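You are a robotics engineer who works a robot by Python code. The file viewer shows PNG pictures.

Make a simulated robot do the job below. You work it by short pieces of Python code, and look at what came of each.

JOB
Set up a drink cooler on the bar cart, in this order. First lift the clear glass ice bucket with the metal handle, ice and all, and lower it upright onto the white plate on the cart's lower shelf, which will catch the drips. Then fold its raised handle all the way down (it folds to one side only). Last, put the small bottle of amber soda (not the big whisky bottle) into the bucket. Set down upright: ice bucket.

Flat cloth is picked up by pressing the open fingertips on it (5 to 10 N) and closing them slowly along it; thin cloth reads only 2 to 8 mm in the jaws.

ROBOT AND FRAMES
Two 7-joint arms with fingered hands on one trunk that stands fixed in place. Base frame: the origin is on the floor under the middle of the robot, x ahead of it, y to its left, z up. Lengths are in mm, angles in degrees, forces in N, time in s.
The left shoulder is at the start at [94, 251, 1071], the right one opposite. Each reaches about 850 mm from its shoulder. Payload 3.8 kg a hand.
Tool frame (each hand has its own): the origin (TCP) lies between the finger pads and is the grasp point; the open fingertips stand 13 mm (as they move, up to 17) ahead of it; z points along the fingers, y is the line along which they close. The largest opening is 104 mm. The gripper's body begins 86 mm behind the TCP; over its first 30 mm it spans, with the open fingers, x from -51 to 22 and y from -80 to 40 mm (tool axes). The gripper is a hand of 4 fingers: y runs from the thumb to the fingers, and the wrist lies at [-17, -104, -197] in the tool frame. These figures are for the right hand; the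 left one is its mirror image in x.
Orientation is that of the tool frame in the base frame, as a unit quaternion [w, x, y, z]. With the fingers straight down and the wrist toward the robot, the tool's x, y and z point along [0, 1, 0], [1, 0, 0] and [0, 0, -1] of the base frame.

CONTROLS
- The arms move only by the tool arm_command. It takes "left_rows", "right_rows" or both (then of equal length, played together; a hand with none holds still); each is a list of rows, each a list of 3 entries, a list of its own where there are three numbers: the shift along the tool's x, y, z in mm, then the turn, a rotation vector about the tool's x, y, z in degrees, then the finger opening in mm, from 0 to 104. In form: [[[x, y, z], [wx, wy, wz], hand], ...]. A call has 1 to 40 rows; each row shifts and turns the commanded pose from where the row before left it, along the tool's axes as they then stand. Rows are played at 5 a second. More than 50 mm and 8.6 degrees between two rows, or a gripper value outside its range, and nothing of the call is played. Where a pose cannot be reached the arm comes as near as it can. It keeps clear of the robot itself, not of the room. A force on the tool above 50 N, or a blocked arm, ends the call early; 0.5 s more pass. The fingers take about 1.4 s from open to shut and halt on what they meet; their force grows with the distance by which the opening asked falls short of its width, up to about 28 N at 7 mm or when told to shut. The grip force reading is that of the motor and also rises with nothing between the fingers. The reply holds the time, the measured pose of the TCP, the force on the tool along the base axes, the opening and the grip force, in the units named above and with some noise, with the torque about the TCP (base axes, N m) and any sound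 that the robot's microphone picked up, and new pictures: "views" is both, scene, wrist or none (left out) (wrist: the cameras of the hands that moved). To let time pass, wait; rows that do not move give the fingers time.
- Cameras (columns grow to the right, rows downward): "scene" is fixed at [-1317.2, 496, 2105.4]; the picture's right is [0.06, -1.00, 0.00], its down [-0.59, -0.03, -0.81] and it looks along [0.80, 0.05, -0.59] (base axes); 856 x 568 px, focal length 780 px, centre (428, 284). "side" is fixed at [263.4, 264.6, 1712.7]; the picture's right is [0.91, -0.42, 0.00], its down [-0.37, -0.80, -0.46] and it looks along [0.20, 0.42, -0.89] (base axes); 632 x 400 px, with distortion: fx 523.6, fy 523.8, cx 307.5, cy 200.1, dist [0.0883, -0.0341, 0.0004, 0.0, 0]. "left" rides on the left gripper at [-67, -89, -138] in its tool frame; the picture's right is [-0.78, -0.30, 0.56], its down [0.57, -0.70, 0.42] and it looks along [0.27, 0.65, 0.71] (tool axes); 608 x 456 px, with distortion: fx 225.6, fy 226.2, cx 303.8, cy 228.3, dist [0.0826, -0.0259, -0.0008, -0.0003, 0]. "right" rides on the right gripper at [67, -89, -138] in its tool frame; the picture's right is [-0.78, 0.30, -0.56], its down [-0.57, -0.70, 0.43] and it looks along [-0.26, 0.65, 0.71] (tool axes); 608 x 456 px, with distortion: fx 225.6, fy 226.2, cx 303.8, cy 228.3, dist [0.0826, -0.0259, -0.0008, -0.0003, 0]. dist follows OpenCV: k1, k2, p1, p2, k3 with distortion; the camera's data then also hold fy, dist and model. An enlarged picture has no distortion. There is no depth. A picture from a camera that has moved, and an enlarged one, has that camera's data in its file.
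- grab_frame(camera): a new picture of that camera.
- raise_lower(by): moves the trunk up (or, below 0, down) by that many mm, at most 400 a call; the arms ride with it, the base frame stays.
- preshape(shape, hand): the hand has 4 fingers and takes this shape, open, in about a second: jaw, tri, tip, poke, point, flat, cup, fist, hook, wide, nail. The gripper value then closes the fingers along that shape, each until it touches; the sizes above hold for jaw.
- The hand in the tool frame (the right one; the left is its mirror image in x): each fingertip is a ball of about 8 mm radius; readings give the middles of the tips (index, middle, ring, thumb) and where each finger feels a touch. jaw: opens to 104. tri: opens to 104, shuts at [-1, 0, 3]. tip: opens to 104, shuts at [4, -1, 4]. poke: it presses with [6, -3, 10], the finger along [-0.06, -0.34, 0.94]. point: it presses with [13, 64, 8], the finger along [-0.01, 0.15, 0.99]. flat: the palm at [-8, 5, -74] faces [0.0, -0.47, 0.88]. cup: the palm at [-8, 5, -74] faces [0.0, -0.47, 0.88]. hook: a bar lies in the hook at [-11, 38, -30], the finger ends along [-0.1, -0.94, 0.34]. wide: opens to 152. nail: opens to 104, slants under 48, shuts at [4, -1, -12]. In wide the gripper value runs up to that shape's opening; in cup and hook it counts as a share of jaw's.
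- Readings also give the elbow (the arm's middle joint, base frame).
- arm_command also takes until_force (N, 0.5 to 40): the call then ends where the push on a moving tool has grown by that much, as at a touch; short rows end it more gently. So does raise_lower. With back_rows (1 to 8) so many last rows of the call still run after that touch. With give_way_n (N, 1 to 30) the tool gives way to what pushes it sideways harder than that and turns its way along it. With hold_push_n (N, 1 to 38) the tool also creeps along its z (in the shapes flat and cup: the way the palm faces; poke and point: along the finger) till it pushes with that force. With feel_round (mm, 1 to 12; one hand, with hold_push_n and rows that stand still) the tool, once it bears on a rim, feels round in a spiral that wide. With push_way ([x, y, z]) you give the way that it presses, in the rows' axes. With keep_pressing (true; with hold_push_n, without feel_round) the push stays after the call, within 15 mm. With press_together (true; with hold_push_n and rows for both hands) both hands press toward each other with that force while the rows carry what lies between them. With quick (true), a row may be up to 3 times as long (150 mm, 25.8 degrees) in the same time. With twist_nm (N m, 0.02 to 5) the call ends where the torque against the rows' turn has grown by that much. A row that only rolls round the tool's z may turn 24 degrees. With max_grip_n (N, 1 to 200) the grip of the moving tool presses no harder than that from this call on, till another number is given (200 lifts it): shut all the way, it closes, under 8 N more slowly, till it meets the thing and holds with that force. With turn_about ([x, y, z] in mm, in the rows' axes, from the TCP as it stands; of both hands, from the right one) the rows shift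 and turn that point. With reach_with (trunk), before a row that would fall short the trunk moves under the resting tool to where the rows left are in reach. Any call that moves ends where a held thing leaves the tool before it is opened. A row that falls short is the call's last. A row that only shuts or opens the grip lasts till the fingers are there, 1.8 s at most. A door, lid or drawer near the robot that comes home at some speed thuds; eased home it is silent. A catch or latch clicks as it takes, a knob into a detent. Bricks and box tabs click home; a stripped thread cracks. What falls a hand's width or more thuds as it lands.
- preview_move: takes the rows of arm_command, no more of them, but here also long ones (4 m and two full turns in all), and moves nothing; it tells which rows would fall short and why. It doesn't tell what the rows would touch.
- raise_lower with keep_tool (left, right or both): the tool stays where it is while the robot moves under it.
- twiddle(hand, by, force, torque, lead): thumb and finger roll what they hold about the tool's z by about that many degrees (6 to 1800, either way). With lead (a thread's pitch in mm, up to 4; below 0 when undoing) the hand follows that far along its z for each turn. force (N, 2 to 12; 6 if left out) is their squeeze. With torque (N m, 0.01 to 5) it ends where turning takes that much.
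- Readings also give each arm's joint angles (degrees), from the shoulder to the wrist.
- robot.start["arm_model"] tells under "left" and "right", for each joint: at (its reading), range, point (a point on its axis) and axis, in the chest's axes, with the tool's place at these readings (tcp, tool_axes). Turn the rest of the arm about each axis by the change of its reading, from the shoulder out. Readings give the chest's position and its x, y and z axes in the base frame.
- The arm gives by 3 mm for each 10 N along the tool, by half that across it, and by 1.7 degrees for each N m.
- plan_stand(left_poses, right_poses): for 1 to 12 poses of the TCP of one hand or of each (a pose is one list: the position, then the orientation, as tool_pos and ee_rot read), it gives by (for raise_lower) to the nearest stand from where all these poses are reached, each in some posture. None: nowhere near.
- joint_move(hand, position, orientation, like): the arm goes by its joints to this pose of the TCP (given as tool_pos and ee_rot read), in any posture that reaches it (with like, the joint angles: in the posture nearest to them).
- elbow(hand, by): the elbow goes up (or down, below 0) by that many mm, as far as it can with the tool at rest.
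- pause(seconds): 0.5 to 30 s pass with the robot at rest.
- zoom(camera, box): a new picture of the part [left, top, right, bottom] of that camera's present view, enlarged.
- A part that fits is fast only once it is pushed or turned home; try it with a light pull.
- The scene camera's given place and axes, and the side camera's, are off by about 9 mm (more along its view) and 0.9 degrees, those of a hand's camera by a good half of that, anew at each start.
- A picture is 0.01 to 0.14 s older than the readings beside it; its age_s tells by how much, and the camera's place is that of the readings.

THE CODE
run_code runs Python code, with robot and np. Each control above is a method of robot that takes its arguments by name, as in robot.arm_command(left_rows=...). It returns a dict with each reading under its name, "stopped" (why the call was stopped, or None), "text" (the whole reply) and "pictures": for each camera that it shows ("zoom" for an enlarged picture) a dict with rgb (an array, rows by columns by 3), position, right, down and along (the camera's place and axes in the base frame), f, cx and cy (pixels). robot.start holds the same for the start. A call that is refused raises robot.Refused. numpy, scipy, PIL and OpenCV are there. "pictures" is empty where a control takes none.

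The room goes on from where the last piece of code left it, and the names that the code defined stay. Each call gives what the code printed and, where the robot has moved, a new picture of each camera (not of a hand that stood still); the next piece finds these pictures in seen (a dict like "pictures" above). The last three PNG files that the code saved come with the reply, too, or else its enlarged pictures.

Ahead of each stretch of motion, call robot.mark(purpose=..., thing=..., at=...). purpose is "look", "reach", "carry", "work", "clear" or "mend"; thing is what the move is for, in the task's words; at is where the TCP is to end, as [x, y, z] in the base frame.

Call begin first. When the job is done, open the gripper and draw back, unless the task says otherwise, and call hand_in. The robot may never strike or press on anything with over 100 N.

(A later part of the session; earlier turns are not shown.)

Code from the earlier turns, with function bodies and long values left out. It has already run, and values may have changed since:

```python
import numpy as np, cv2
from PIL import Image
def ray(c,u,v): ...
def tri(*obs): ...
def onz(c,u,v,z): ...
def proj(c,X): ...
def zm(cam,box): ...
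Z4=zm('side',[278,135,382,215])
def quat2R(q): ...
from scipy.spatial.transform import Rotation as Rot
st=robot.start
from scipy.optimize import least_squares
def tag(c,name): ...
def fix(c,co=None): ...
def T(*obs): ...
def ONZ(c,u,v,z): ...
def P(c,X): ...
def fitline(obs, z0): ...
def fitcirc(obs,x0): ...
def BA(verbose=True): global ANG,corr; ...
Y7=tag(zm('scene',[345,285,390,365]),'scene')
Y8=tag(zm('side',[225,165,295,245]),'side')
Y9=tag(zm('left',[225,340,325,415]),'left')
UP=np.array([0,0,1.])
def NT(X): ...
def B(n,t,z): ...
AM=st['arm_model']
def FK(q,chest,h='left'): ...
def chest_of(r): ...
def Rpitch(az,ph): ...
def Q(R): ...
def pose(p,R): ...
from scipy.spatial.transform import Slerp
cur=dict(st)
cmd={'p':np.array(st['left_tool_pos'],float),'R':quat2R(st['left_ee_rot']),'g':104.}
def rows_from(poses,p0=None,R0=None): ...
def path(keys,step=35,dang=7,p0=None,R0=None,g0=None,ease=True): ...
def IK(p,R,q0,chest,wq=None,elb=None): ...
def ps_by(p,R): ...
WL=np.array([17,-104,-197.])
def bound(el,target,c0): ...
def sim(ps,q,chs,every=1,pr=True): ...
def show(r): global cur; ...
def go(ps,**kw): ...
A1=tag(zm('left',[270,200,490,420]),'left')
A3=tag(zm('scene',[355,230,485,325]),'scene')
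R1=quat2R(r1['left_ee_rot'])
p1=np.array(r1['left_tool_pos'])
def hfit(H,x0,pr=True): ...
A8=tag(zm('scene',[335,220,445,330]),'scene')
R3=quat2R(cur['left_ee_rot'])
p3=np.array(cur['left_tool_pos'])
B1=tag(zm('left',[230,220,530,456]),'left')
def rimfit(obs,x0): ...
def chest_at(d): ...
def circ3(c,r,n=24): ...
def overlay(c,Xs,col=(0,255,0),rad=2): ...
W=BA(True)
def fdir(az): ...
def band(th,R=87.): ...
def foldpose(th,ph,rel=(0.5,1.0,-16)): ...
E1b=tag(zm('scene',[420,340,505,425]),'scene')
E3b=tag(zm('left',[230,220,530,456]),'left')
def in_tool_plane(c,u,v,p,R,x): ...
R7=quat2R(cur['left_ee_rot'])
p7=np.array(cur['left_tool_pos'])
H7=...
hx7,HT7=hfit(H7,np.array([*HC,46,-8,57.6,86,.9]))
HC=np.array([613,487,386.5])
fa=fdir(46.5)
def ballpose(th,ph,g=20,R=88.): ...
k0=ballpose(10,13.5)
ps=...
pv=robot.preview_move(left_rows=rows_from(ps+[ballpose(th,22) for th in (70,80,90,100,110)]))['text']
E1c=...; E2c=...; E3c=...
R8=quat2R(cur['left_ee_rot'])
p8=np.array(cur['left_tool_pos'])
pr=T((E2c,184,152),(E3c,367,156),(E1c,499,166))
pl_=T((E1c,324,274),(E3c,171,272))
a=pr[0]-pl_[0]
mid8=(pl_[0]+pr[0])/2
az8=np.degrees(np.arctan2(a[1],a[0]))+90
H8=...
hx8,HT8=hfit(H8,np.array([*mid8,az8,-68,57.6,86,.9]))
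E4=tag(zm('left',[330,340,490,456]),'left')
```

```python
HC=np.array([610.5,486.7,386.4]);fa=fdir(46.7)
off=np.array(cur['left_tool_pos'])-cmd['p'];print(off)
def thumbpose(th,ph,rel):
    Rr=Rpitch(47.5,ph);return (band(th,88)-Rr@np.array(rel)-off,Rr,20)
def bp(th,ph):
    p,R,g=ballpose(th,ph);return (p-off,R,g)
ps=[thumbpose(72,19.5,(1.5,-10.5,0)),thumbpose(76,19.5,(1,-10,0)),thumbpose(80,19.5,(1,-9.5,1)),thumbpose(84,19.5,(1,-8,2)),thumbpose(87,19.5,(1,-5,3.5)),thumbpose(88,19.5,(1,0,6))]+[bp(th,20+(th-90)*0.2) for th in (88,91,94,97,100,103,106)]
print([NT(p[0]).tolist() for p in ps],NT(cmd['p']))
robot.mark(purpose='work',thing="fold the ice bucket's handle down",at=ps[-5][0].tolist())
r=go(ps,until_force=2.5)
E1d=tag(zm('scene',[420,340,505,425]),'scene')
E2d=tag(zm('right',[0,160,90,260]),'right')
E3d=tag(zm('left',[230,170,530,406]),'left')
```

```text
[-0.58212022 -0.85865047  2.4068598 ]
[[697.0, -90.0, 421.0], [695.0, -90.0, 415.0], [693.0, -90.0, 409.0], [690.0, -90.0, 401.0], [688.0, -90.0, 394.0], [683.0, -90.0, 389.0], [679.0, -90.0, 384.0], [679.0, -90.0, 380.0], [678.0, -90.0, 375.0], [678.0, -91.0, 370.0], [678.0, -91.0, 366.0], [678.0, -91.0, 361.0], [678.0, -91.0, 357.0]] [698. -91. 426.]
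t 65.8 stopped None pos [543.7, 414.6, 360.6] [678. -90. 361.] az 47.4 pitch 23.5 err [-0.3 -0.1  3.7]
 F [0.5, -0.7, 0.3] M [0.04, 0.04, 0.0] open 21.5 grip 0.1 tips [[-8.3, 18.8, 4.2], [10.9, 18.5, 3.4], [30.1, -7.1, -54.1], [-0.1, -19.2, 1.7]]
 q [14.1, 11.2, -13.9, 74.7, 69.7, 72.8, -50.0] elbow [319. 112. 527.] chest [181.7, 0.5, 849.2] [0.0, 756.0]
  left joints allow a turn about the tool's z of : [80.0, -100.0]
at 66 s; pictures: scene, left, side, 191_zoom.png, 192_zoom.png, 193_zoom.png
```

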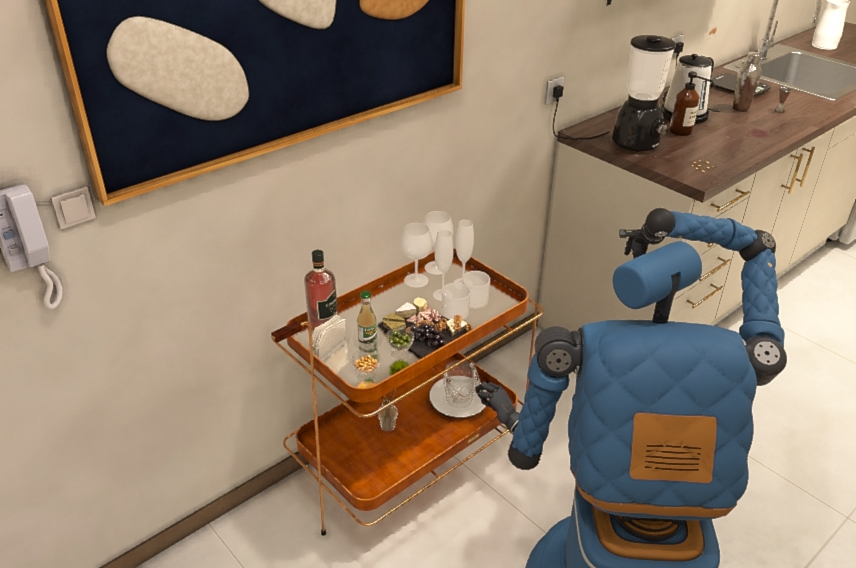

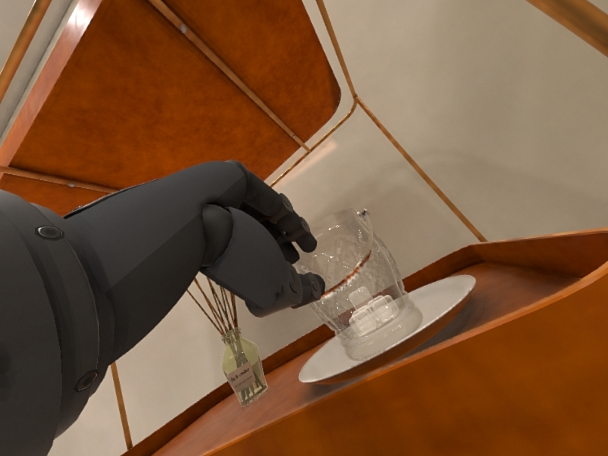

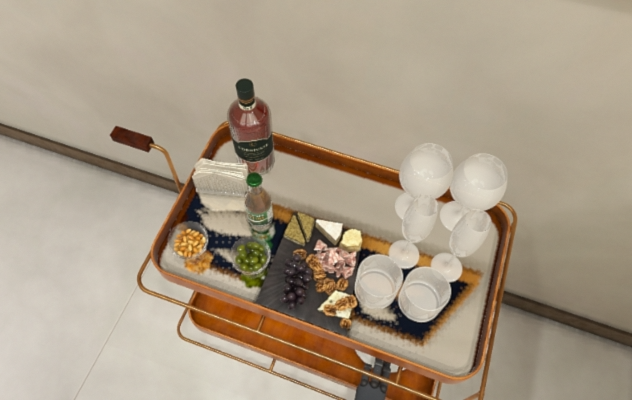

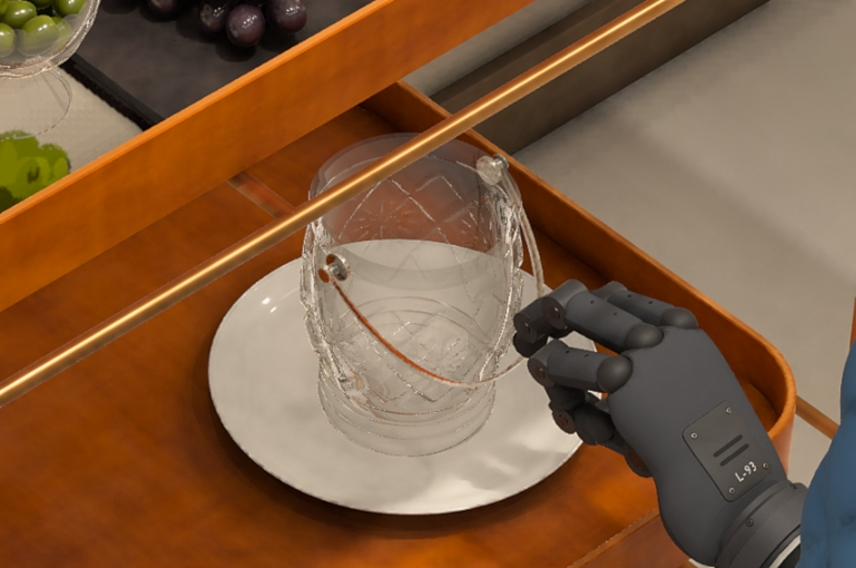

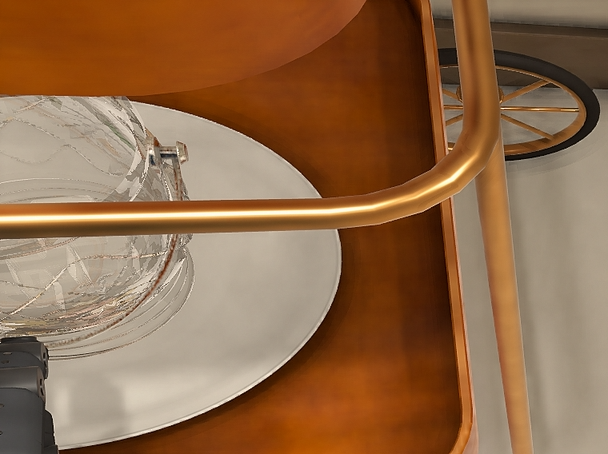

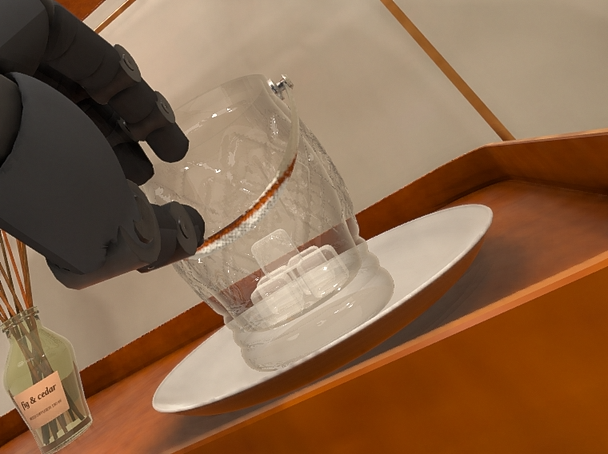

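```python
R9=quat2R(cur['left_ee_rot']);p9=np.array(cur['left_tool_pos'])
H9={'l':[(E3d,293,115),(E3d,293,160),(E3d,272,195),(E3d,240,226),(E3d,205,248)],'c':[(E1d,350,307),(E1d,400,357),(E1d,460,386),(E1d,505,373),(E1d,540,280),(E1d,528,220)],'r':[(E2d,178,190),(E2d,160,275),(E2d,110,320),(E2d,60,339)]}
hx9,HT9=hfit(H9,np.array([*HC,46.7,-115,57.6,86,.9]))
print('top in tool',R9.T@(HT9-p9),'dist to thumb ball',np.linalg.norm(R9.T@(HT9-p9)-cur['left_fingertips'][3]))
F1=tag(zm('left',[280,250,360,320]),'left')
F2=tag(zm('left',[335,275,425,345]),'left')
```

```text
[ 610.   486.5  386.8   46.5 -132.4   58.2   86.5    0.9] top [566.1 440.1 328.5] [-0.3 -2.2 -0.6  0.5  0.5 -0.6  0.9 -0.9 -1.7 -1.2 -2.4  1.9  1.9  1.9
  0.8 -0.5 -0.2  0.4 -0.2  0.4]
top in tool [  0.85018386 -15.91408232  43.87812   ] dist to thumb ball 42.316591441997325
at 66 s; pictures: 195_zoom.png, 196_zoom.png
```

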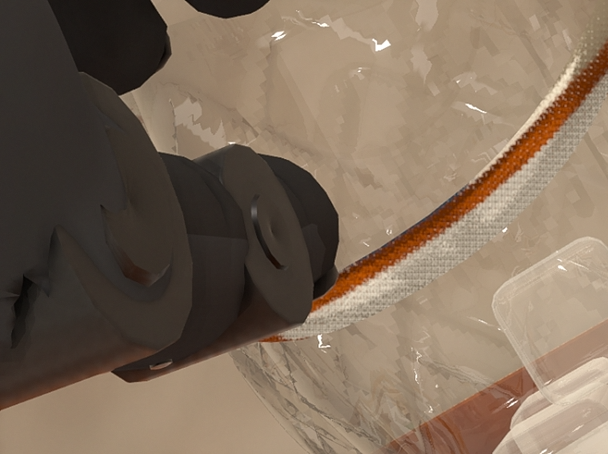

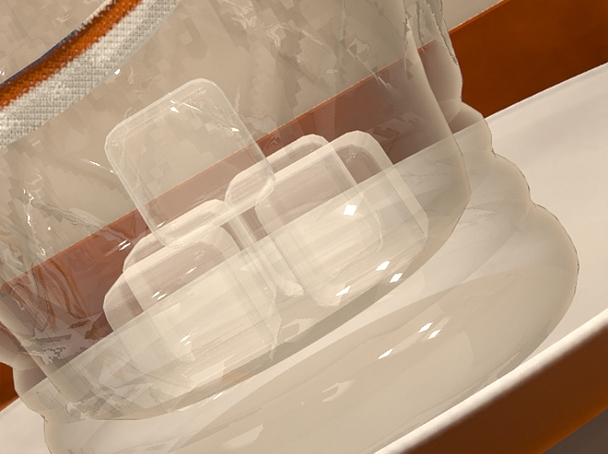

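```python
off=np.array(cur['left_tool_pos'])-cmd['p'];print(off)
tg=0.67*fa-0.74*UP
cB=HT9-12.5*tg
Rq=Rpitch(47,32)
def pp(s,R=Rq): return (cB+s*tg-R@np.array([1,0,1.5])-off,R,0)
a0=pp(-8)
ps=[(cmd['p']+(a0[0]-cmd['p'])*0.25,Rpitch(47.3,26),8),(cmd['p']+(a0[0]-cmd['p'])*0.65,Rpitch(47.1,30),0),a0]
print([NT(p[0]).tolist() for p in ps],NT(pp(8)[0]))
robot.mark(purpose='work',thing="press the bucket's handle home on its stop",at=pp(0)[0].tolist())
r=go(ps)
r=go([pp(s) for s in np.arange(-6.5,8.1,1.25)],until_force=1.8)
print('along',(np.array(r['left_tool_pos'])+Rq@np.array([1,0,1.5])-cB)@tg)
E1e=tag(zm('scene',[420,340,505,425]),'scene')
E3e=tag(zm('left',[230,170,530,406]),'left')
```

```text
[-0.28165042 -0.07056879  3.69766181]
[[683.0, -90.0, 353.0], [690.0, -90.0, 346.0], [697.0, -90.0, 341.0]] [708. -89. 329.]
t 66.9 stopped None pos [557.0, 427.7, 343.4] [696. -90. 343.] az 46.9 pitch 32.6 err [ 0.2 -0.9  2.6]
 F [0.4, 0.3, 0.1] M [-0.04, -0.01, 0.0] open 0.2 grip 0.1 tips [[-7.6, 4.9, 4.2], [10.6, 5.1, 4.1], [30.1, -7.1, -54.1], [-0.4, -10.1, 2.5]]
 q [13.4, 11.6, -10.6, 79.3, 78.0, 62.9, -55.8] elbow [321. 119. 530.] chest [181.6, 0.5, 849.2] [0.0, 756.0]
  left joints allow a turn about the tool's z of : [110.0, -110.0]
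t 69.0 stopped stopped in row 8 (left hand): the force on the tool changed by as much as was asked; the commanded pose now lies on the row's line, as far along as the tool got pos [560.8, 429.6, 338.0] [700. -92. 338.] az 47.0 pitch 32.5 err [0. 0. 0.]
 F [-0.6, 0.7, -0.1] M [0.0, 0.0, 0.01] open 0.2 grip 18.8 tips [[-7.1, 4.5, 3.8], [11.2, -0.4, 1.9], [30.4, -4.0, -64.3], [0.9, -3.3, 1.1]]
 q [14.7, 11.7, -10.7, 76.7, 77.4, 63.0, -54.2] elbow [325. 114. 528.] chest [181.6, 0.5, 849.2] [0.0, 756.0]
  left joints allow a turn about the tool's z of : [70.0, -110.0]
  stopped in row 8 (left hand) : the force on the tool changed by as much as was asked; the commanded pose now lies on the row's line, as far along as the tool got
along -0.6584900031558525
at 69 s; pictures: scene, left, side, 199_zoom.png, 200_zoom.png
```

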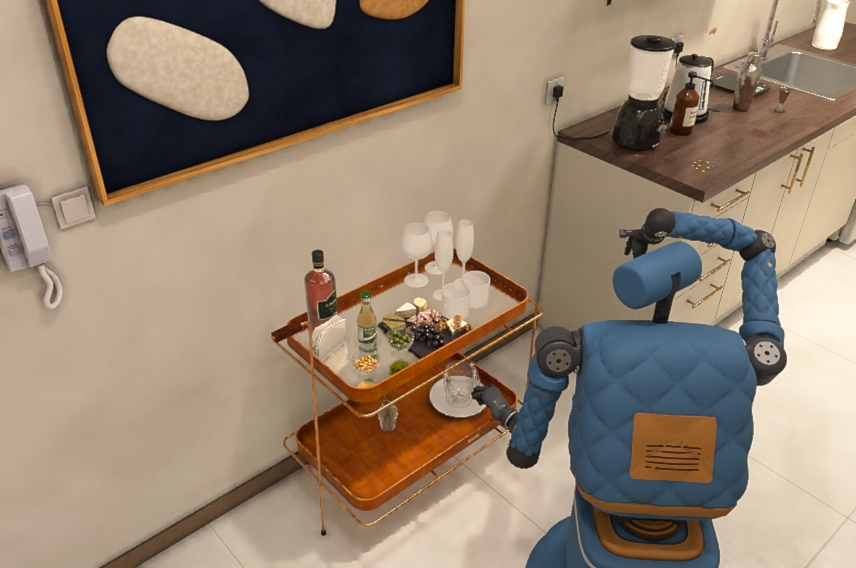

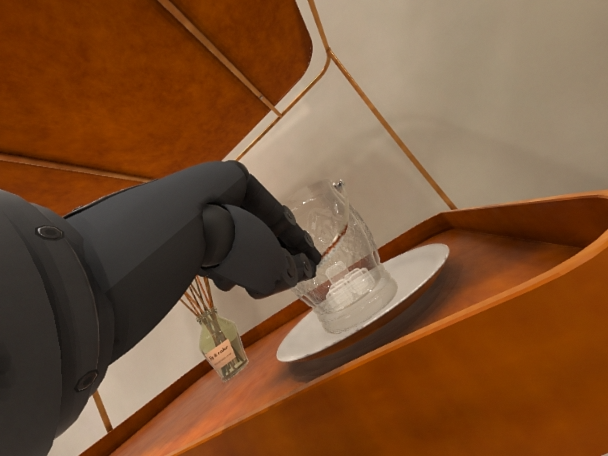

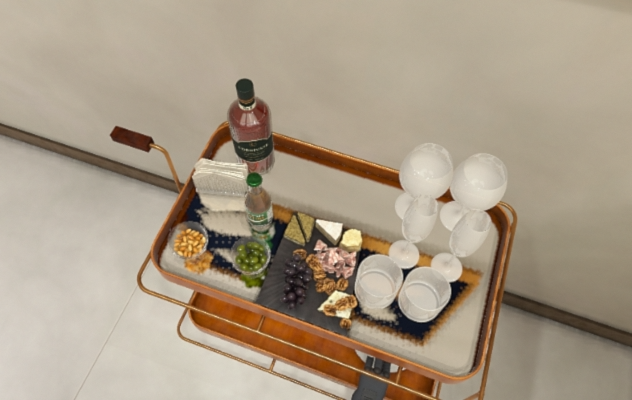

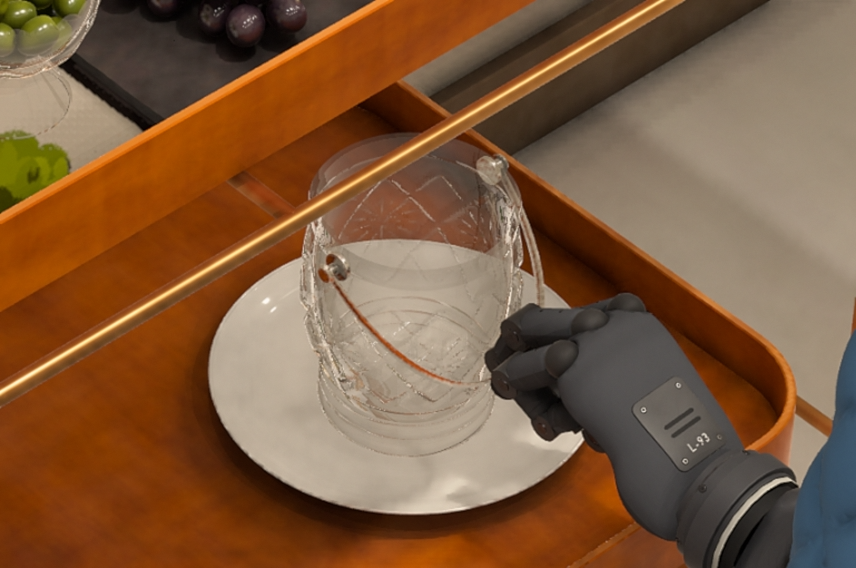

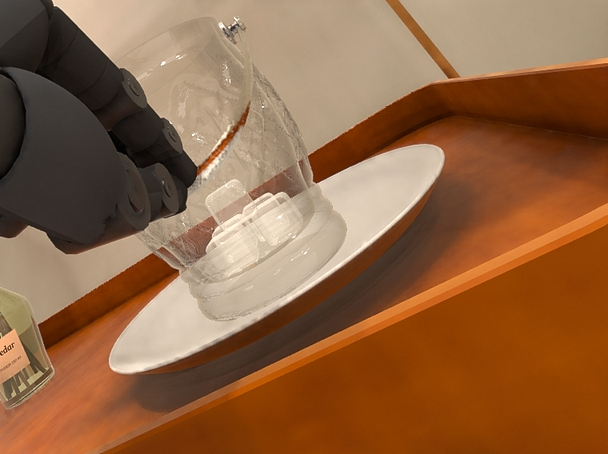

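```python
r10=cur
F3=tag(zm('left',[315,245,400,320]),'left')
F4=tag(zm('scene',[440,375,480,410]),'scene')
d=np.abs(E1e['rgb'].astype(int)-E1d['rgb'].astype(int)).sum(2)
im=np.concatenate([E1d['rgb'][240:420,300:520],E1e['rgb'][240:420,300:520]],1)
Image.fromarray(cv2.resize(im,None,fx=2,fy=2,interpolation=cv2.INTER_CUBIC)).save('o0.png')
Image.fromarray(F3['rgb']).save('o1.png');Image.fromarray(F4['rgb']).save('o2.png')
```

```text
at 69 s; pictures: o0.png, o1.png, o2.png
```

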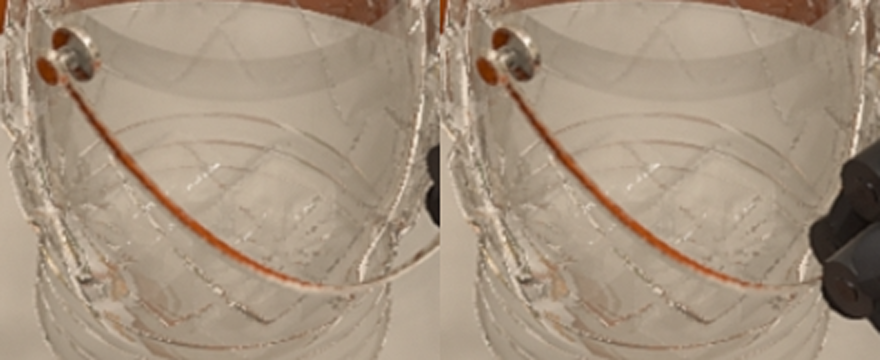

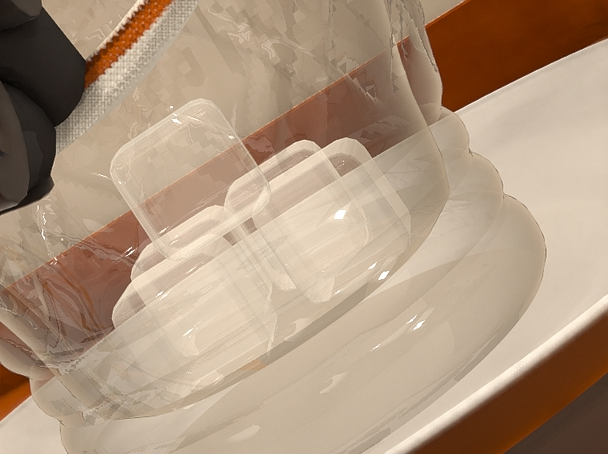

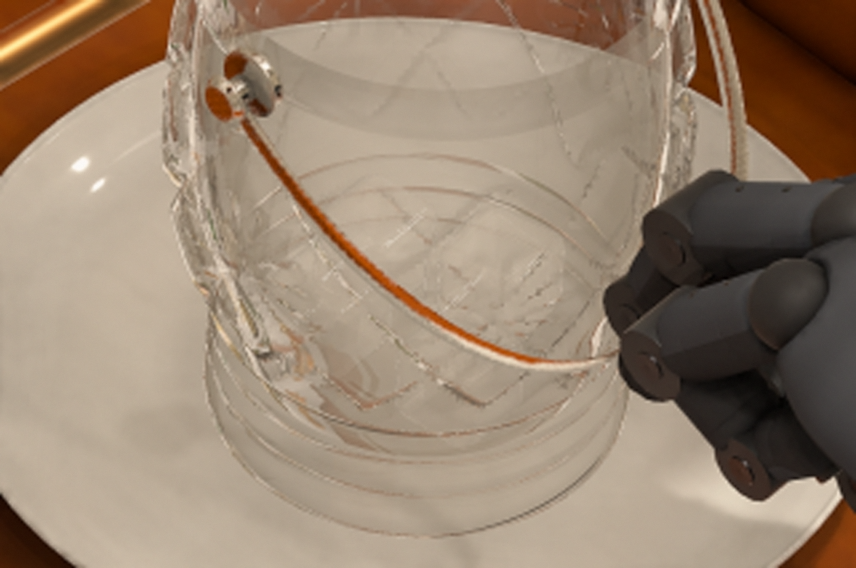

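```python
fl=np.cross(UP,fa)
def UV(X): D=np.array(X,float)-HC;return np.array([D@fa,D@fl,X[2]]).round(1)
c,e=T((F3,190,179),(F2,190,164),(E4,297,207));print('top cube',c,UV(c),e)
def onplane_u(cam,u,v,uu):
    o,d=ray(fix(cam),u,v);return UV(o+d*((uu-(o-HC)@fa)/(d@fa)))
for nm,(u,v) in dict(tl=(108,158),tr=(208,96),br=(274,196),bl=(165,262)).items(): print('top cube',nm,onplane_u(F3,u,v,UV(c)[0]-11))
for nm,(u,v) in dict(tl=(108,312),tr=(232,240),br=(280,345),).items(): print('front-left cube',nm,onplane_u(F3,u,v,-23))
for nm,(u,v) in dict(tl=(248,205),tr=(360,140),br=(410,245),bl=(318,302)).items(): print('front-right cube',nm,onplane_u(F3,u,v,-23))
print('base bottom',onplane_u(F3,400,420,-44),'right',onplane_u(F3,545,262,8),'inner right',onplane_u(F3,448,180,8),onplane_u(F3,405,45,8))
# top cube as seen at the start from above
for z in (735,):
    X=ONZ(Z4,306,305,z);m0=(W['pivL']+W['pivR'])/2;print('start view',(X-m0)@fdir(56),(X-m0)@fdir(146))
for uv in ((275,250),(324,245),(275,322),(340,305)):
    X=ONZ(Z4,*uv,722);print(round((X-m0)@fdir(56)),round((X-m0)@fdir(146)))
Image.fromarray(cv2.resize(cv2.normalize(Z4['rgb'][190:396,200:420],None,-150,300,cv2.NORM_MINMAX),None,fx=3,fy=3,interpolation=cv2.INTER_CUBIC)).save('o0.png')
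```

```text
top cube [602.  470.1 309.7] [-17.9  -5.2 309.7] [1.3, 1.2, 0.1]
top cube tl [-28.9   1.7 321.5]
top cube tr [-28.9 -17.7 321.1]
top cube br [-28.9 -17.4 302.9]
top cube bl [-28.9   3.3 303.1]
front-left cube tl [-23.   18.4 300.3]
front-left cube tr [-23.   -6.3 299.8]
front-left cube br [-23.   -3.2 282.1]
front-right cube tl [-23.  -11.7 303.1]
front-right cube tr [-23.  -32.5 302.6]
front-right cube br [-23.  -29.5 285.3]
front-right cube bl [-23.  -12.3 284.8]
base bottom [-44.  -17.7 269.9] right [  8.  -41.6 265.3] inner right [  8.  -36.2 285.1] [  8.  -43.7 308.3]
start view -15.382868208471033 -4.465407672409205
16 13
22 -8
-19 8
-6 -18
at 69 s; pictures: o0.png
```

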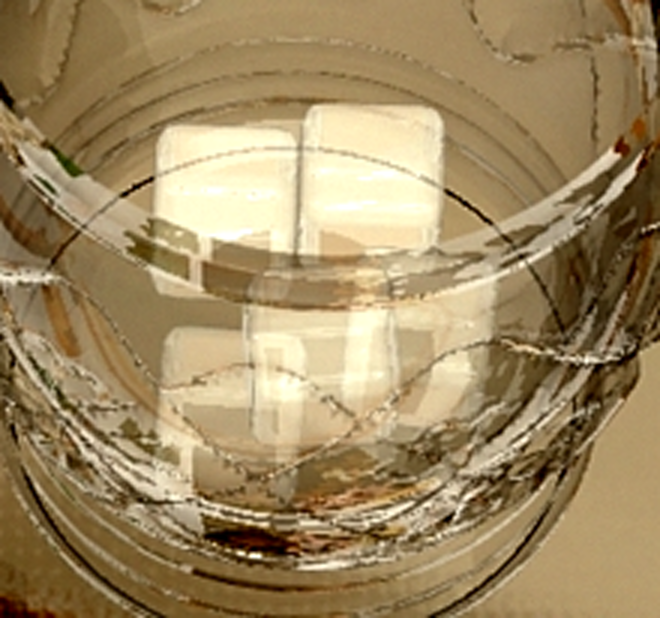

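```python
W=BA(False);print(W['soda'],W['whisky'])
G1=tag(zm('side',[165,140,295,290]),'side')
G2=tag(zm('scene',[300,280,420,385]),'scene')
print('napkin top right',NT(T((Y7,270,242),(Y8,246,40))[0]),T((Y7,270,242),(Y8,246,40))[1],NT(T((Y7,214,213),(Y8,250,2))[0]))
print('holder bottom right',NT(T((Y7,274,397),(Y8,240,152),(Y9,293,315))[0]))
def Rshake(az,ph,roll=0):
    a=np.radians(az);p=np.radians(ph);f=fdir(az);z=f*np.cos(p)-UP*np.sin(p);y=np.cross(UP,f);R=np.stack([np.cross(y,z),y,z],1)
    return R@Rot.from_rotvec([0,0,np.radians(roll)]).as_matrix()
SB=np.array([W['soda'][0],W['soda'][1],829.])
def family(p,R,chs,q0):
    out=[]
    pp_,RR_,J=FK(q0,chs);S=J[1];Wp=p+R@WL;ax=(Wp-S)/np.linalg.norm(Wp-S);dn=-UP+ax*ax[2];dn/=np.linalg.norm(dn);lf=np.cross(ax,dn)
    if lf@np.cross(UP,ax)<0: lf=-lf
    for sw in (-20,0,30,60,90):
        e=(S+Wp)/2+260*(np.cos(np.radians(sw))*dn+np.sin(np.radians(sw))*lf)
        best=None
        for k in range(4):
            qi=q0+np.random.RandomState(k).randn(7)*30*(k>0)
            rng=np.array(AM['left']['range'])
            def res(q):
                a,b,J=FK(q,chs);return list(a-p)+list(200*Rot.from_matrix(R.T@b).as_rotvec())+list(0.03*(J[3]-e))
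            s=least_squares(res,np.clip(qi,rng[:,0]+1,rng[:,1]-1),bounds=(rng[:,0],rng[:,1]),max_nfev=60)
            if best is None or s.cost<best.cost-0.5: best=s
        J=FK(best.x,chs)[2];print('  sw',sw,best.x.round(0),round(np.linalg.norm(best.fun[:6]),1),'elb',NT(J[3]),'wr',NT(J[5]))
for d in (-225,0):
    chs=chest_of(cur) if d<0 else chest_of(st)
    print(d,'grasp');family(SB,Rshake(20,8),chs,np.array([20,20,0,110,0,0,0.]))
    print(d,'front');family(B(520,310,860),Rshake(0,8),chs,np.array([-20,40,0,120,0,0,0.]))
```

```text
[389.5 756.9 853.9] [435.3 890.  953. ]
napkin top right [856. 306. 766.] [5.0, 5.0] [877. 313. 768.]
holder bottom right [843. 313. 695.]
-225 grasp
  sw -20 [ 52.  29.  82. 124.  22. -81.  57.] 0.0 elb [522.  87. 597.] wr [588. 249. 840.]
  sw 0 [ 33.  31.  81. 124.  26. -74.  74.] 0.0 elb [467. 157. 582.] wr [588. 249. 840.]
  sw 30 [  3.  35.  82. 124.  29. -61. 101.] 0.0 elb [388. 259. 617.] wr [588. 249. 840.]
  sw 60 [-29.  38.  85. 124.  24. -49. 130.] 0.0 elb [331. 334. 711.] wr [588. 249. 840.]
  sw 90 [-61.  39.  89. 124.   9. -41. 168.] 0.0 elb [311. 362. 841.] wr [588. 249. 840.]
-225 front
  sw -20 [  11.   36.  146.  125.   90. -115.   67.] 0.0 elb [389. 252. 610.] wr [307. 375. 871.]
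  sw 0 [  1.  24. 142. 125.  97. -99.  66.] 0.0 elb [310. 251. 598.] wr [307. 375. 871.]
  sw 30 [-17.   5. 131. 125. 109. -72.  60.] 0.0 elb [180. 245. 633.] wr [307. 375. 871.]
  sw 60 [-39.  -9. 115. 125. 129. -48.  45.] 0.0 elb [ 84. 235. 728.] wr [307. 375. 871.]
  sw 90 [-61. -15.  96. 125. 164. -34.  14.] 0.0 elb [ 50. 224. 843.] wr [307. 375. 871.]
0 grasp
  sw -20 [ 29.   4.  78. 102.  30. -36.  40.] 0.0 elb [355.  75. 769.] wr [588. 249. 840.]
  sw 0 [ 15.   9.  66. 102.  19. -29.  67.] 0.0 elb [320. 142. 758.] wr [588. 249. 840.]
  sw 30 [ -5.  20.  51. 102.  -9. -27. 119.] 0.0 elb [294. 251. 783.] wr [588. 249. 840.]
  sw 60 [-23.  36.  40. 102. -30. -36. 164.] 0.0 elb [304. 342. 852.] wr [588. 249. 840.]
  sw 90 [-27.  41.  38. 102. -32. -39. 172.] 0.3 elb [312. 360. 874.] wr [588. 249. 840.]
0 front
  sw -20 [  28.    6.  132.  126.   73. -106.   22.] 0.0 elb [332.  98. 760.] wr [307. 375. 871.]
  sw 0 [ 14.  -5. 122. 126.  82. -88.  26.] 0.0 elb [243. 110. 747.] wr [307. 375. 871.]
  sw 30 [-10. -14. 102. 126.  93. -61.  27.] 0.0 elb [121. 161. 776.] wr [307. 375. 871.]
  sw 60 [-36. -15.  79. 126. 111. -34.  19.] 0.0 elb [ 41. 238. 852.] wr [307. 375. 871.]
  sw 90 [-61.  -5.  59. 126.  -6.  15. 145.] 0.0 elb [ 25. 322. 957.] wr [307. 375. 871.]
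at 69 s; pictures: 204_zoom.png, 205_zoom.png
```

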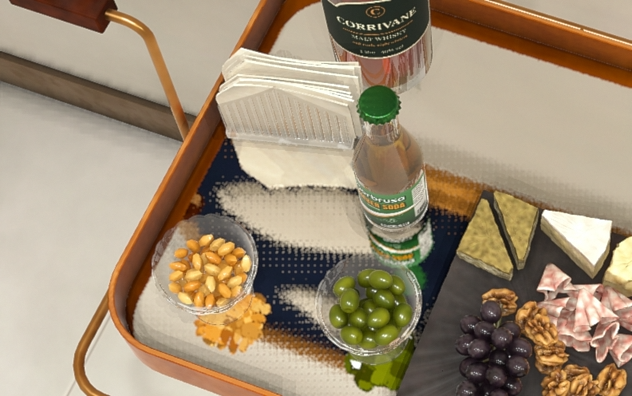

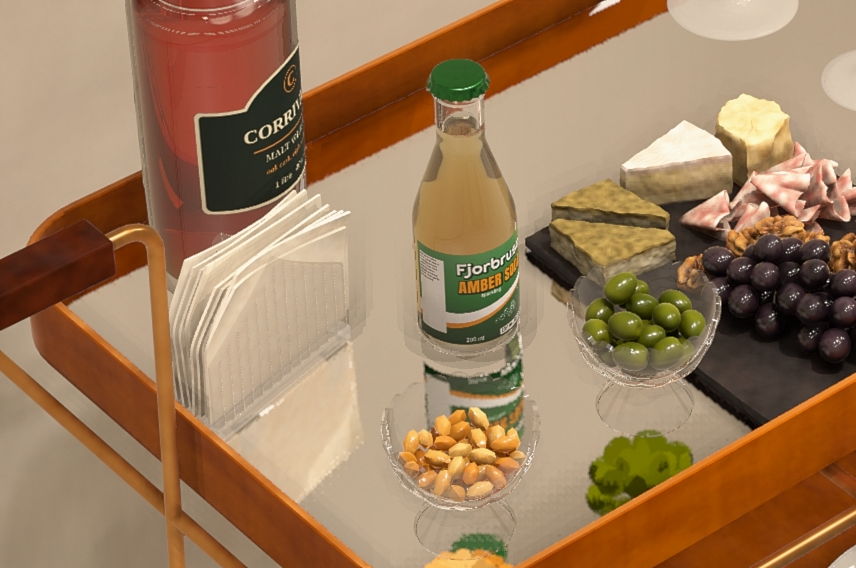

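```python
print('ring PIP',in_tool_plane(A3,303,176,p1,R1,42),'DIP',in_tool_plane(A3,322,228,p1,R1,40),'?',in_tool_plane(A3,343,258,p1,R1,10),'tip',in_tool_plane(A3,362,232,p1,R1,31))
print('ring PIP (E1d)',in_tool_plane(E1d,538,370,p9,R9,42),'DIP',in_tool_plane(E1d,563,420,p9,R9,40))
Rs=Rshake(8,8)
R0=cmd['R'];sl=Slerp([0,1],Rot.from_matrix([R0,Rs]))
ps=path([(B(665,-70,375),sl(0.08).as_matrix(),20),(B(560,60,490),sl(0.5).as_matrix(),50),(B(505,270,620),Rs,62)],step=38,dang=7)
pv=robot.preview_move(left_rows=rows_from(ps))['text'];print(len(ps),pv)
q=sim(ps,np.array(cur['left_joint angles']),chest_of(cur),2)
print('up');q=sim([(B(505,270,845),Rs,62)],q,chest_of(st))
ps2=path([(B(640,285,848),Rshake(14,8),62),(SB-60*fdir(18),Rshake(18,8),62),(SB,Rshake(18,8),62)],p0=B(505,270,845),R0=Rs,g0=62)
q=sim(ps2,q,chest_of(st),2)
```

```text
ring PIP [ 42.   24.6 -35.7] DIP [ 40.   -2.7 -39.1] ? [ 10.  -37.4 -20.1] tip [ 31.   -6.5 -54.9]
ring PIP (E1d) [ 42.   23.  -36.2] DIP [ 40.   -4.3 -41.5]
16 every row is in reach
left fingertips at the last pose, as now bent (base frame): [[170.0, 552.0, 626.0], [166.0, 548.0, 608.0], [98.0, 534.0, 598.0], [167.0, 545.0, 618.0]]
0 [693. -88. 346.] [ 13.  12. -11.  79.  78.  63. -54.] 0.0 elb [320. 119. 528.] wr [471. -79. 363.] d 517
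2 [656. -60. 386.] [  2.  13.  -9.  95.  81.  63. -52.] 0.0 elb [281. 166. 546.] wr [434. -49. 405.] d 462
4 [616. -15. 428.] [-12.  15.  -6. 110.  84.  63. -42.] 0.0 elb [245. 221. 584.] wr [394.   1. 448.] d 403
6 [578.  34. 469.] [-26.  18.  -3. 121.  85.  64. -27.] 0.0 elb [217. 271. 640.] wr [357.  55. 488.] d 356
8 [546.  83. 508.] [-41.  20.   0. 129.  85.  66.  -8.] 0.0 elb [201. 310. 709.] wr [325. 108. 527.] d 323
10 [524. 140. 547.] [-57.  23.   6. 132.  84.  68.  16.] 0.0 elb [200. 336. 788.] wr [303. 168. 563.] d 308
12 [511. 203. 584.] [-66.   7.  22. 130.  73.  50.  48.] 0.0 elb [126. 301. 839.] wr [291. 235. 598.] d 314
14 [506. 260. 615.] [-66.  -4.  37. 126.  54.  37.  85.] 0.0 elb [ 82. 263. 843.] wr [285. 294. 626.] d 336
15 [505. 270. 620.] [-66.  -5.  39. 125.  51.  37.  91.] 0.0 elb [ 79. 260. 843.] wr [285. 305. 631.] d 341
up
0 [505. 270. 845.] [-59. -13.  50. 135.  48.   7.  81.] 0.0 elb [  0. 285. 946.] wr [285. 305. 856.] d 292
0 [515. 272. 846.] [-56. -13.  52. 135.  48.   4.  80.] 0.0 elb [  6. 282. 931.] wr [295. 305. 856.] d 293
2 [575. 279. 848.] [-39.  -9.  62. 132.  43. -12.  81.] 0.0 elb [ 57. 262. 853.] wr [353. 302. 858.] d 306
4 [644. 285. 848.] [-23.  -2.  66. 126.  34. -23.  83.] 0.0 elb [133. 244. 797.] wr [421. 296. 859.] d 333
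6 [715. 293. 835.] [-11.   6.  65. 115.  27. -26.  82.] 0.0 elb [209. 232. 773.] wr [492. 295. 846.] d 382
8 [779. 279. 829.] [  1.  11.  63. 106.  20. -27.  81.] 0.0 elb [275. 206. 763.] wr [556. 275. 840.] d 422
10 [810. 261. 829.] [  7.  13.  61. 101.  16. -27.  81.] 0.0 elb [306. 189. 763.] wr [587. 257. 840.] d 439
at 69 s; pictures: scene, side
```

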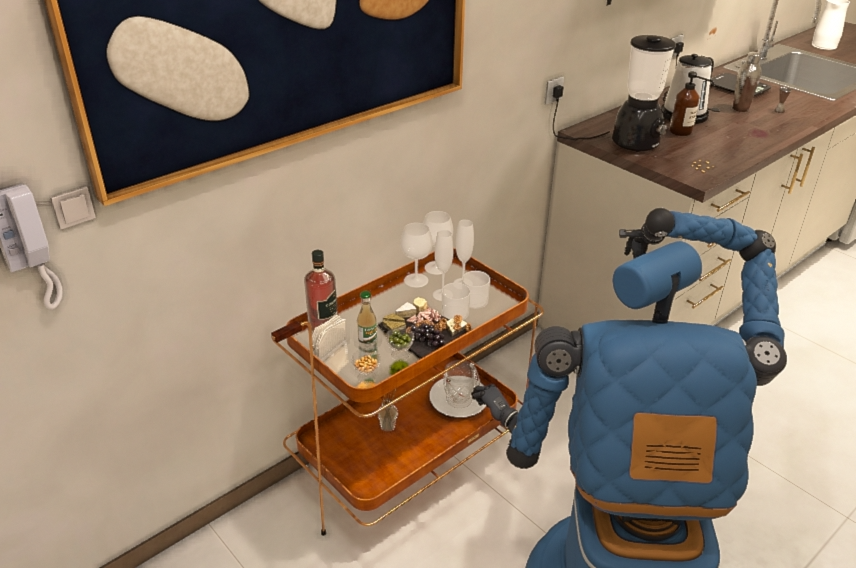

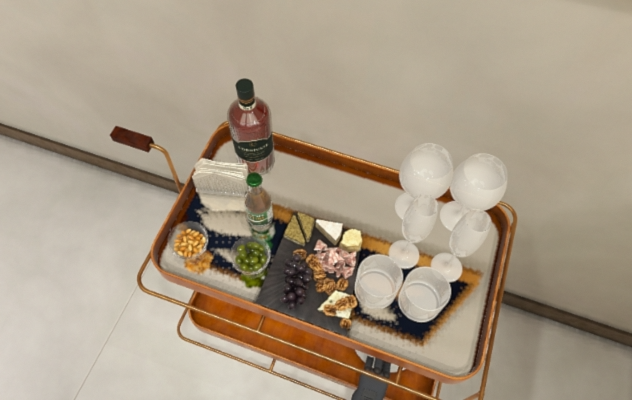

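```python
Rs=Rshake(12,8)
R0=cmd['R'];sl=Slerp([0,1],Rot.from_matrix([R0,Rs]))
ps=path([(B(668,-76,372),sl(0.07).as_matrix(),15),(B(570,25,465),sl(0.5).as_matrix(),45),(B(503,150,535),Rs,62)],step=34,dang=7)
pv=robot.preview_move(left_rows=rows_from(ps))['text'];print(len(ps),pv)
q=sim(ps,np.array(cur['left_joint angles']),chest_of(cur),4)
if pv.startswith('every row'):
    robot.mark(purpose='clear',thing="ice bucket's handle",at=ps[-1][0].tolist())
    r=go(ps)
```

```text
15 every row is in reach
left fingertips at the last pose, as now bent (base frame): [[253.0, 466.0, 541.0], [250.0, 461.0, 523.0], [183.0, 443.0, 513.0], [251.0, 459.0, 533.0]]
0 [693. -89. 345.] [ 14.  12. -11.  78.  78.  63. -54.] 0.0 elb [320. 118. 528.] wr [471. -81. 363.] d 518
4 [621. -29. 420.] [ -8.  13.  -7. 107.  83.  64. -42.] 0.0 elb [249. 205. 572.] wr [399. -16. 438.] d 416
8 [552.  47. 481.] [-31.  17.  -5. 123.  84.  67. -10.] 0.0 elb [202. 280. 658.] wr [330.  63. 496.] d 347
12 [510. 129. 526.] [-51.  22.  -1. 128.  84.  70.  31.] 0.0 elb [197. 328. 759.] wr [288. 148. 538.] d 324
14 [503. 150. 535.] [-56.  24.   1. 128.  84.  71.  42.] 0.0 elb [201. 335. 781.] wr [281. 169. 546.] d 326
t 72.5 stopped None pos [249.5, 461.5, 534.2] [503. 151. 534.] az 11.7 pitch 8.0 err [-0.7  0.1 -0.8]
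 F [-0.6, 0.3, -0.2] M [0.01, -0.02, 0.02] open 61.7 grip 0.1 tips [[-10.1, 37.8, 3.9], [11.3, 38.2, 4.2], [29.9, -7.2, -54.3], [0.3, -40.6, 2.3]]
 q [-56.6, 24.1, 0.4, 128.4, 83.2, 72.3, 42.8] elbow [203. 338. 785.] chest [182.9, 0.1, 846.9] [0.0, 756.0]
  left joints allow a turn about the tool's z of : [300.0, -30.0]
at 73 s; pictures: scene, left, side
```

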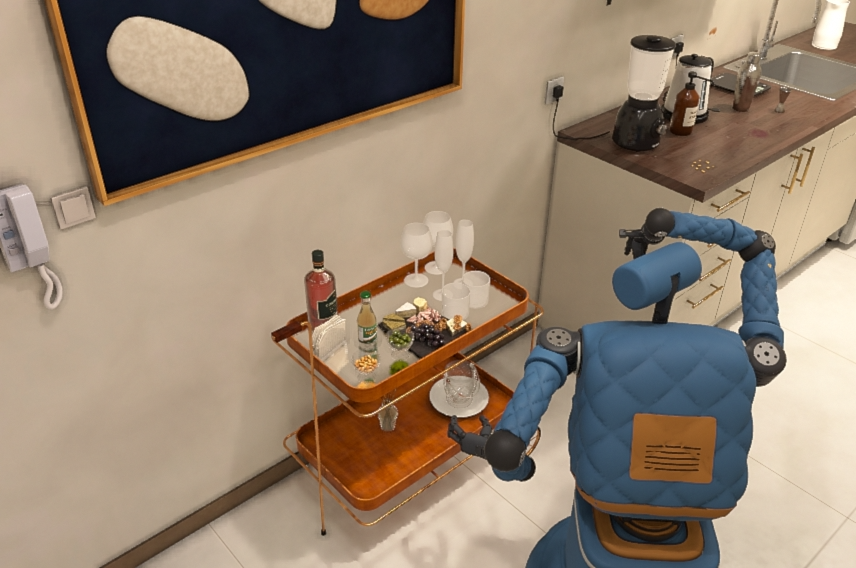

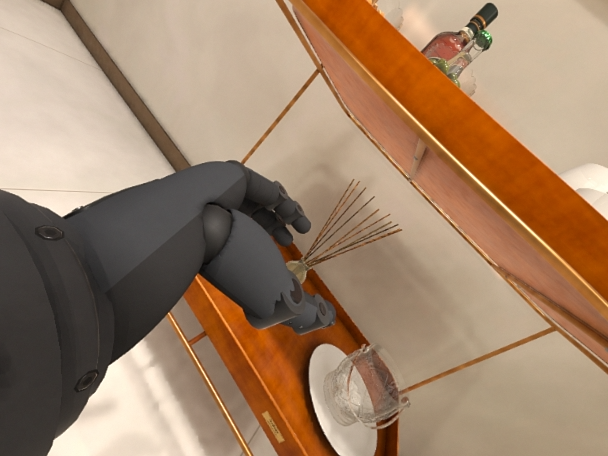

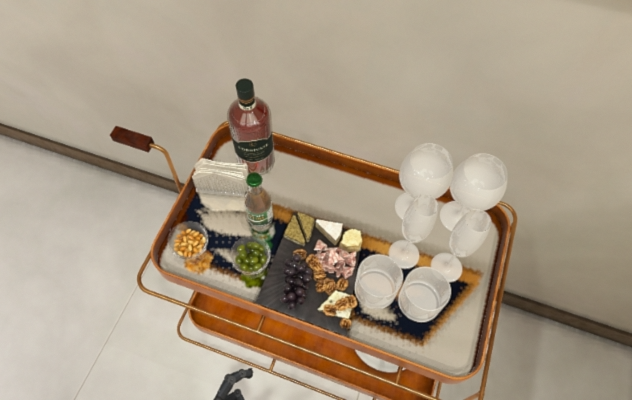

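```python
S11={k:tag(v,k) for k,v in seen.items()}
K1=tag(zm('left',[300,330,430,456]),'left');K2=tag(zm('scene',[420,340,505,425]),'scene');K3=tag(zm('right',[0,160,90,260]),'right')
robot.mark(purpose='reach',thing='small bottle of amber soda',at=SB.tolist())
r=robot.raise_lower(by=325);cmd['p']=cmd['p']+[0,0,325];show(r)
Rb=Rshake(20,8)
preB=SB-55*Rb[:,2]
ps=path([(B(640,235,852),Rshake(16,8),62),(preB,Rb,62)],step=30)
pv=robot.preview_move(left_rows=rows_from(ps))['text'];print(len(ps),pv)
q=sim(ps,np.array(cur['left_joint angles']),chest_of(cur),2)
if pv.startswith('every row') and r['stopped'] is None:
    r=go(ps)
    L1=tag(zm('left',[250,190,450,400]),'left')
    L2=tag(zm('side',[200,155,310,255]),'side')
    L3=tag(zm('scene',[335,270,425,365]),'scene')
```

```text
t 77.1 stopped None pos [250.0, 461.6, 859.1] [503. 150. 859.] az 11.9 pitch 8.1 err [-0.2  0.2 -0.9]
 F [0.2, 0.8, 0.2] M [-0.02, -0.02, -0.01] open 61.8 grip 0.2 tips [[-10.1, 37.8, 3.9], [11.3, 38.2, 4.2], [29.9, -7.2, -54.3], [0.3, -40.6, 2.3]]
 q [-53.0, 6.4, 10.8, 131.6, 95.4, 45.4, 12.3] elbow [ 65. 348. 986.] chest [43.0, 1.9, 1174.0] [-325.0, 431.0]
12 every row is in reach
left fingertips at the last pose, as now bent (base frame): [[329.0, 776.0, 846.0], [326.0, 776.0, 825.0], [285.0, 712.0, 814.0], [353.0, 702.0, 836.0]]
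0 [510. 155. 860.] [-52.   7.  12. 131.  98.  45.  11.] 0.0 elb [ 71. 349. 979.] wr [288. 174. 871.] d 312
2 [551. 184. 858.] [-49.  12.  18. 127. 106.  44.  10.] 0.0 elb [101. 361. 972.] wr [329. 197. 869.] d 329
4 [602. 214. 855.] [-46.  18.  24. 121. 114.  42.  10.] 0.0 elb [139. 371. 965.] wr [379. 222. 866.] d 357
6 [652. 241. 851.] [-42.  24.  27. 113. 119.  40.  10.] 0.0 elb [180. 376. 959.] wr [430. 244. 862.] d 391
8 [706. 265. 845.] [-36.  29.  28. 103. 123.  38.  11.] 0.0 elb [223. 373. 952.] wr [483. 260. 855.] d 431
10 [753. 281. 838.] [-29.  34.  28.  93. 124.  36.  12.] 0.0 elb [263. 363. 946.] wr [530. 270. 849.] d 469
11 [761. 284. 837.] [-28.  35.  28.  91. 124.  35.  12.] 0.0 elb [270. 361. 945.] wr [538. 272. 847.] d 476
t 80.0 stopped None pos [336.7, 737.1, 837.8] [759. 284. 838.] az 19.9 pitch 8.0 err [-1.6 -1.2  1.1]
 F [-0.1, 0.0, 0.1] M [-0.03, -0.03, 0.0] open 61.8 grip 0.0 tips [[-10.1, 37.8, 3.9], [11.3, 38.2, 4.2], [29.9, -7.2, -54.3], [0.3, -40.6, 2.3]]
 q [-29.5, 34.9, 28.1, 92.5, 123.9, 35.8, 13.3] elbow [268. 366. 951.] chest [44.2, 1.8, 1174.3] [-325.0, 431.0]
  left joints allow a turn about the tool's z of : [250.0, -30.0]
at 80 s; pictures: scene, right, left, side, 217_zoom.png, 218_zoom.png, 219_zoom.png
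```

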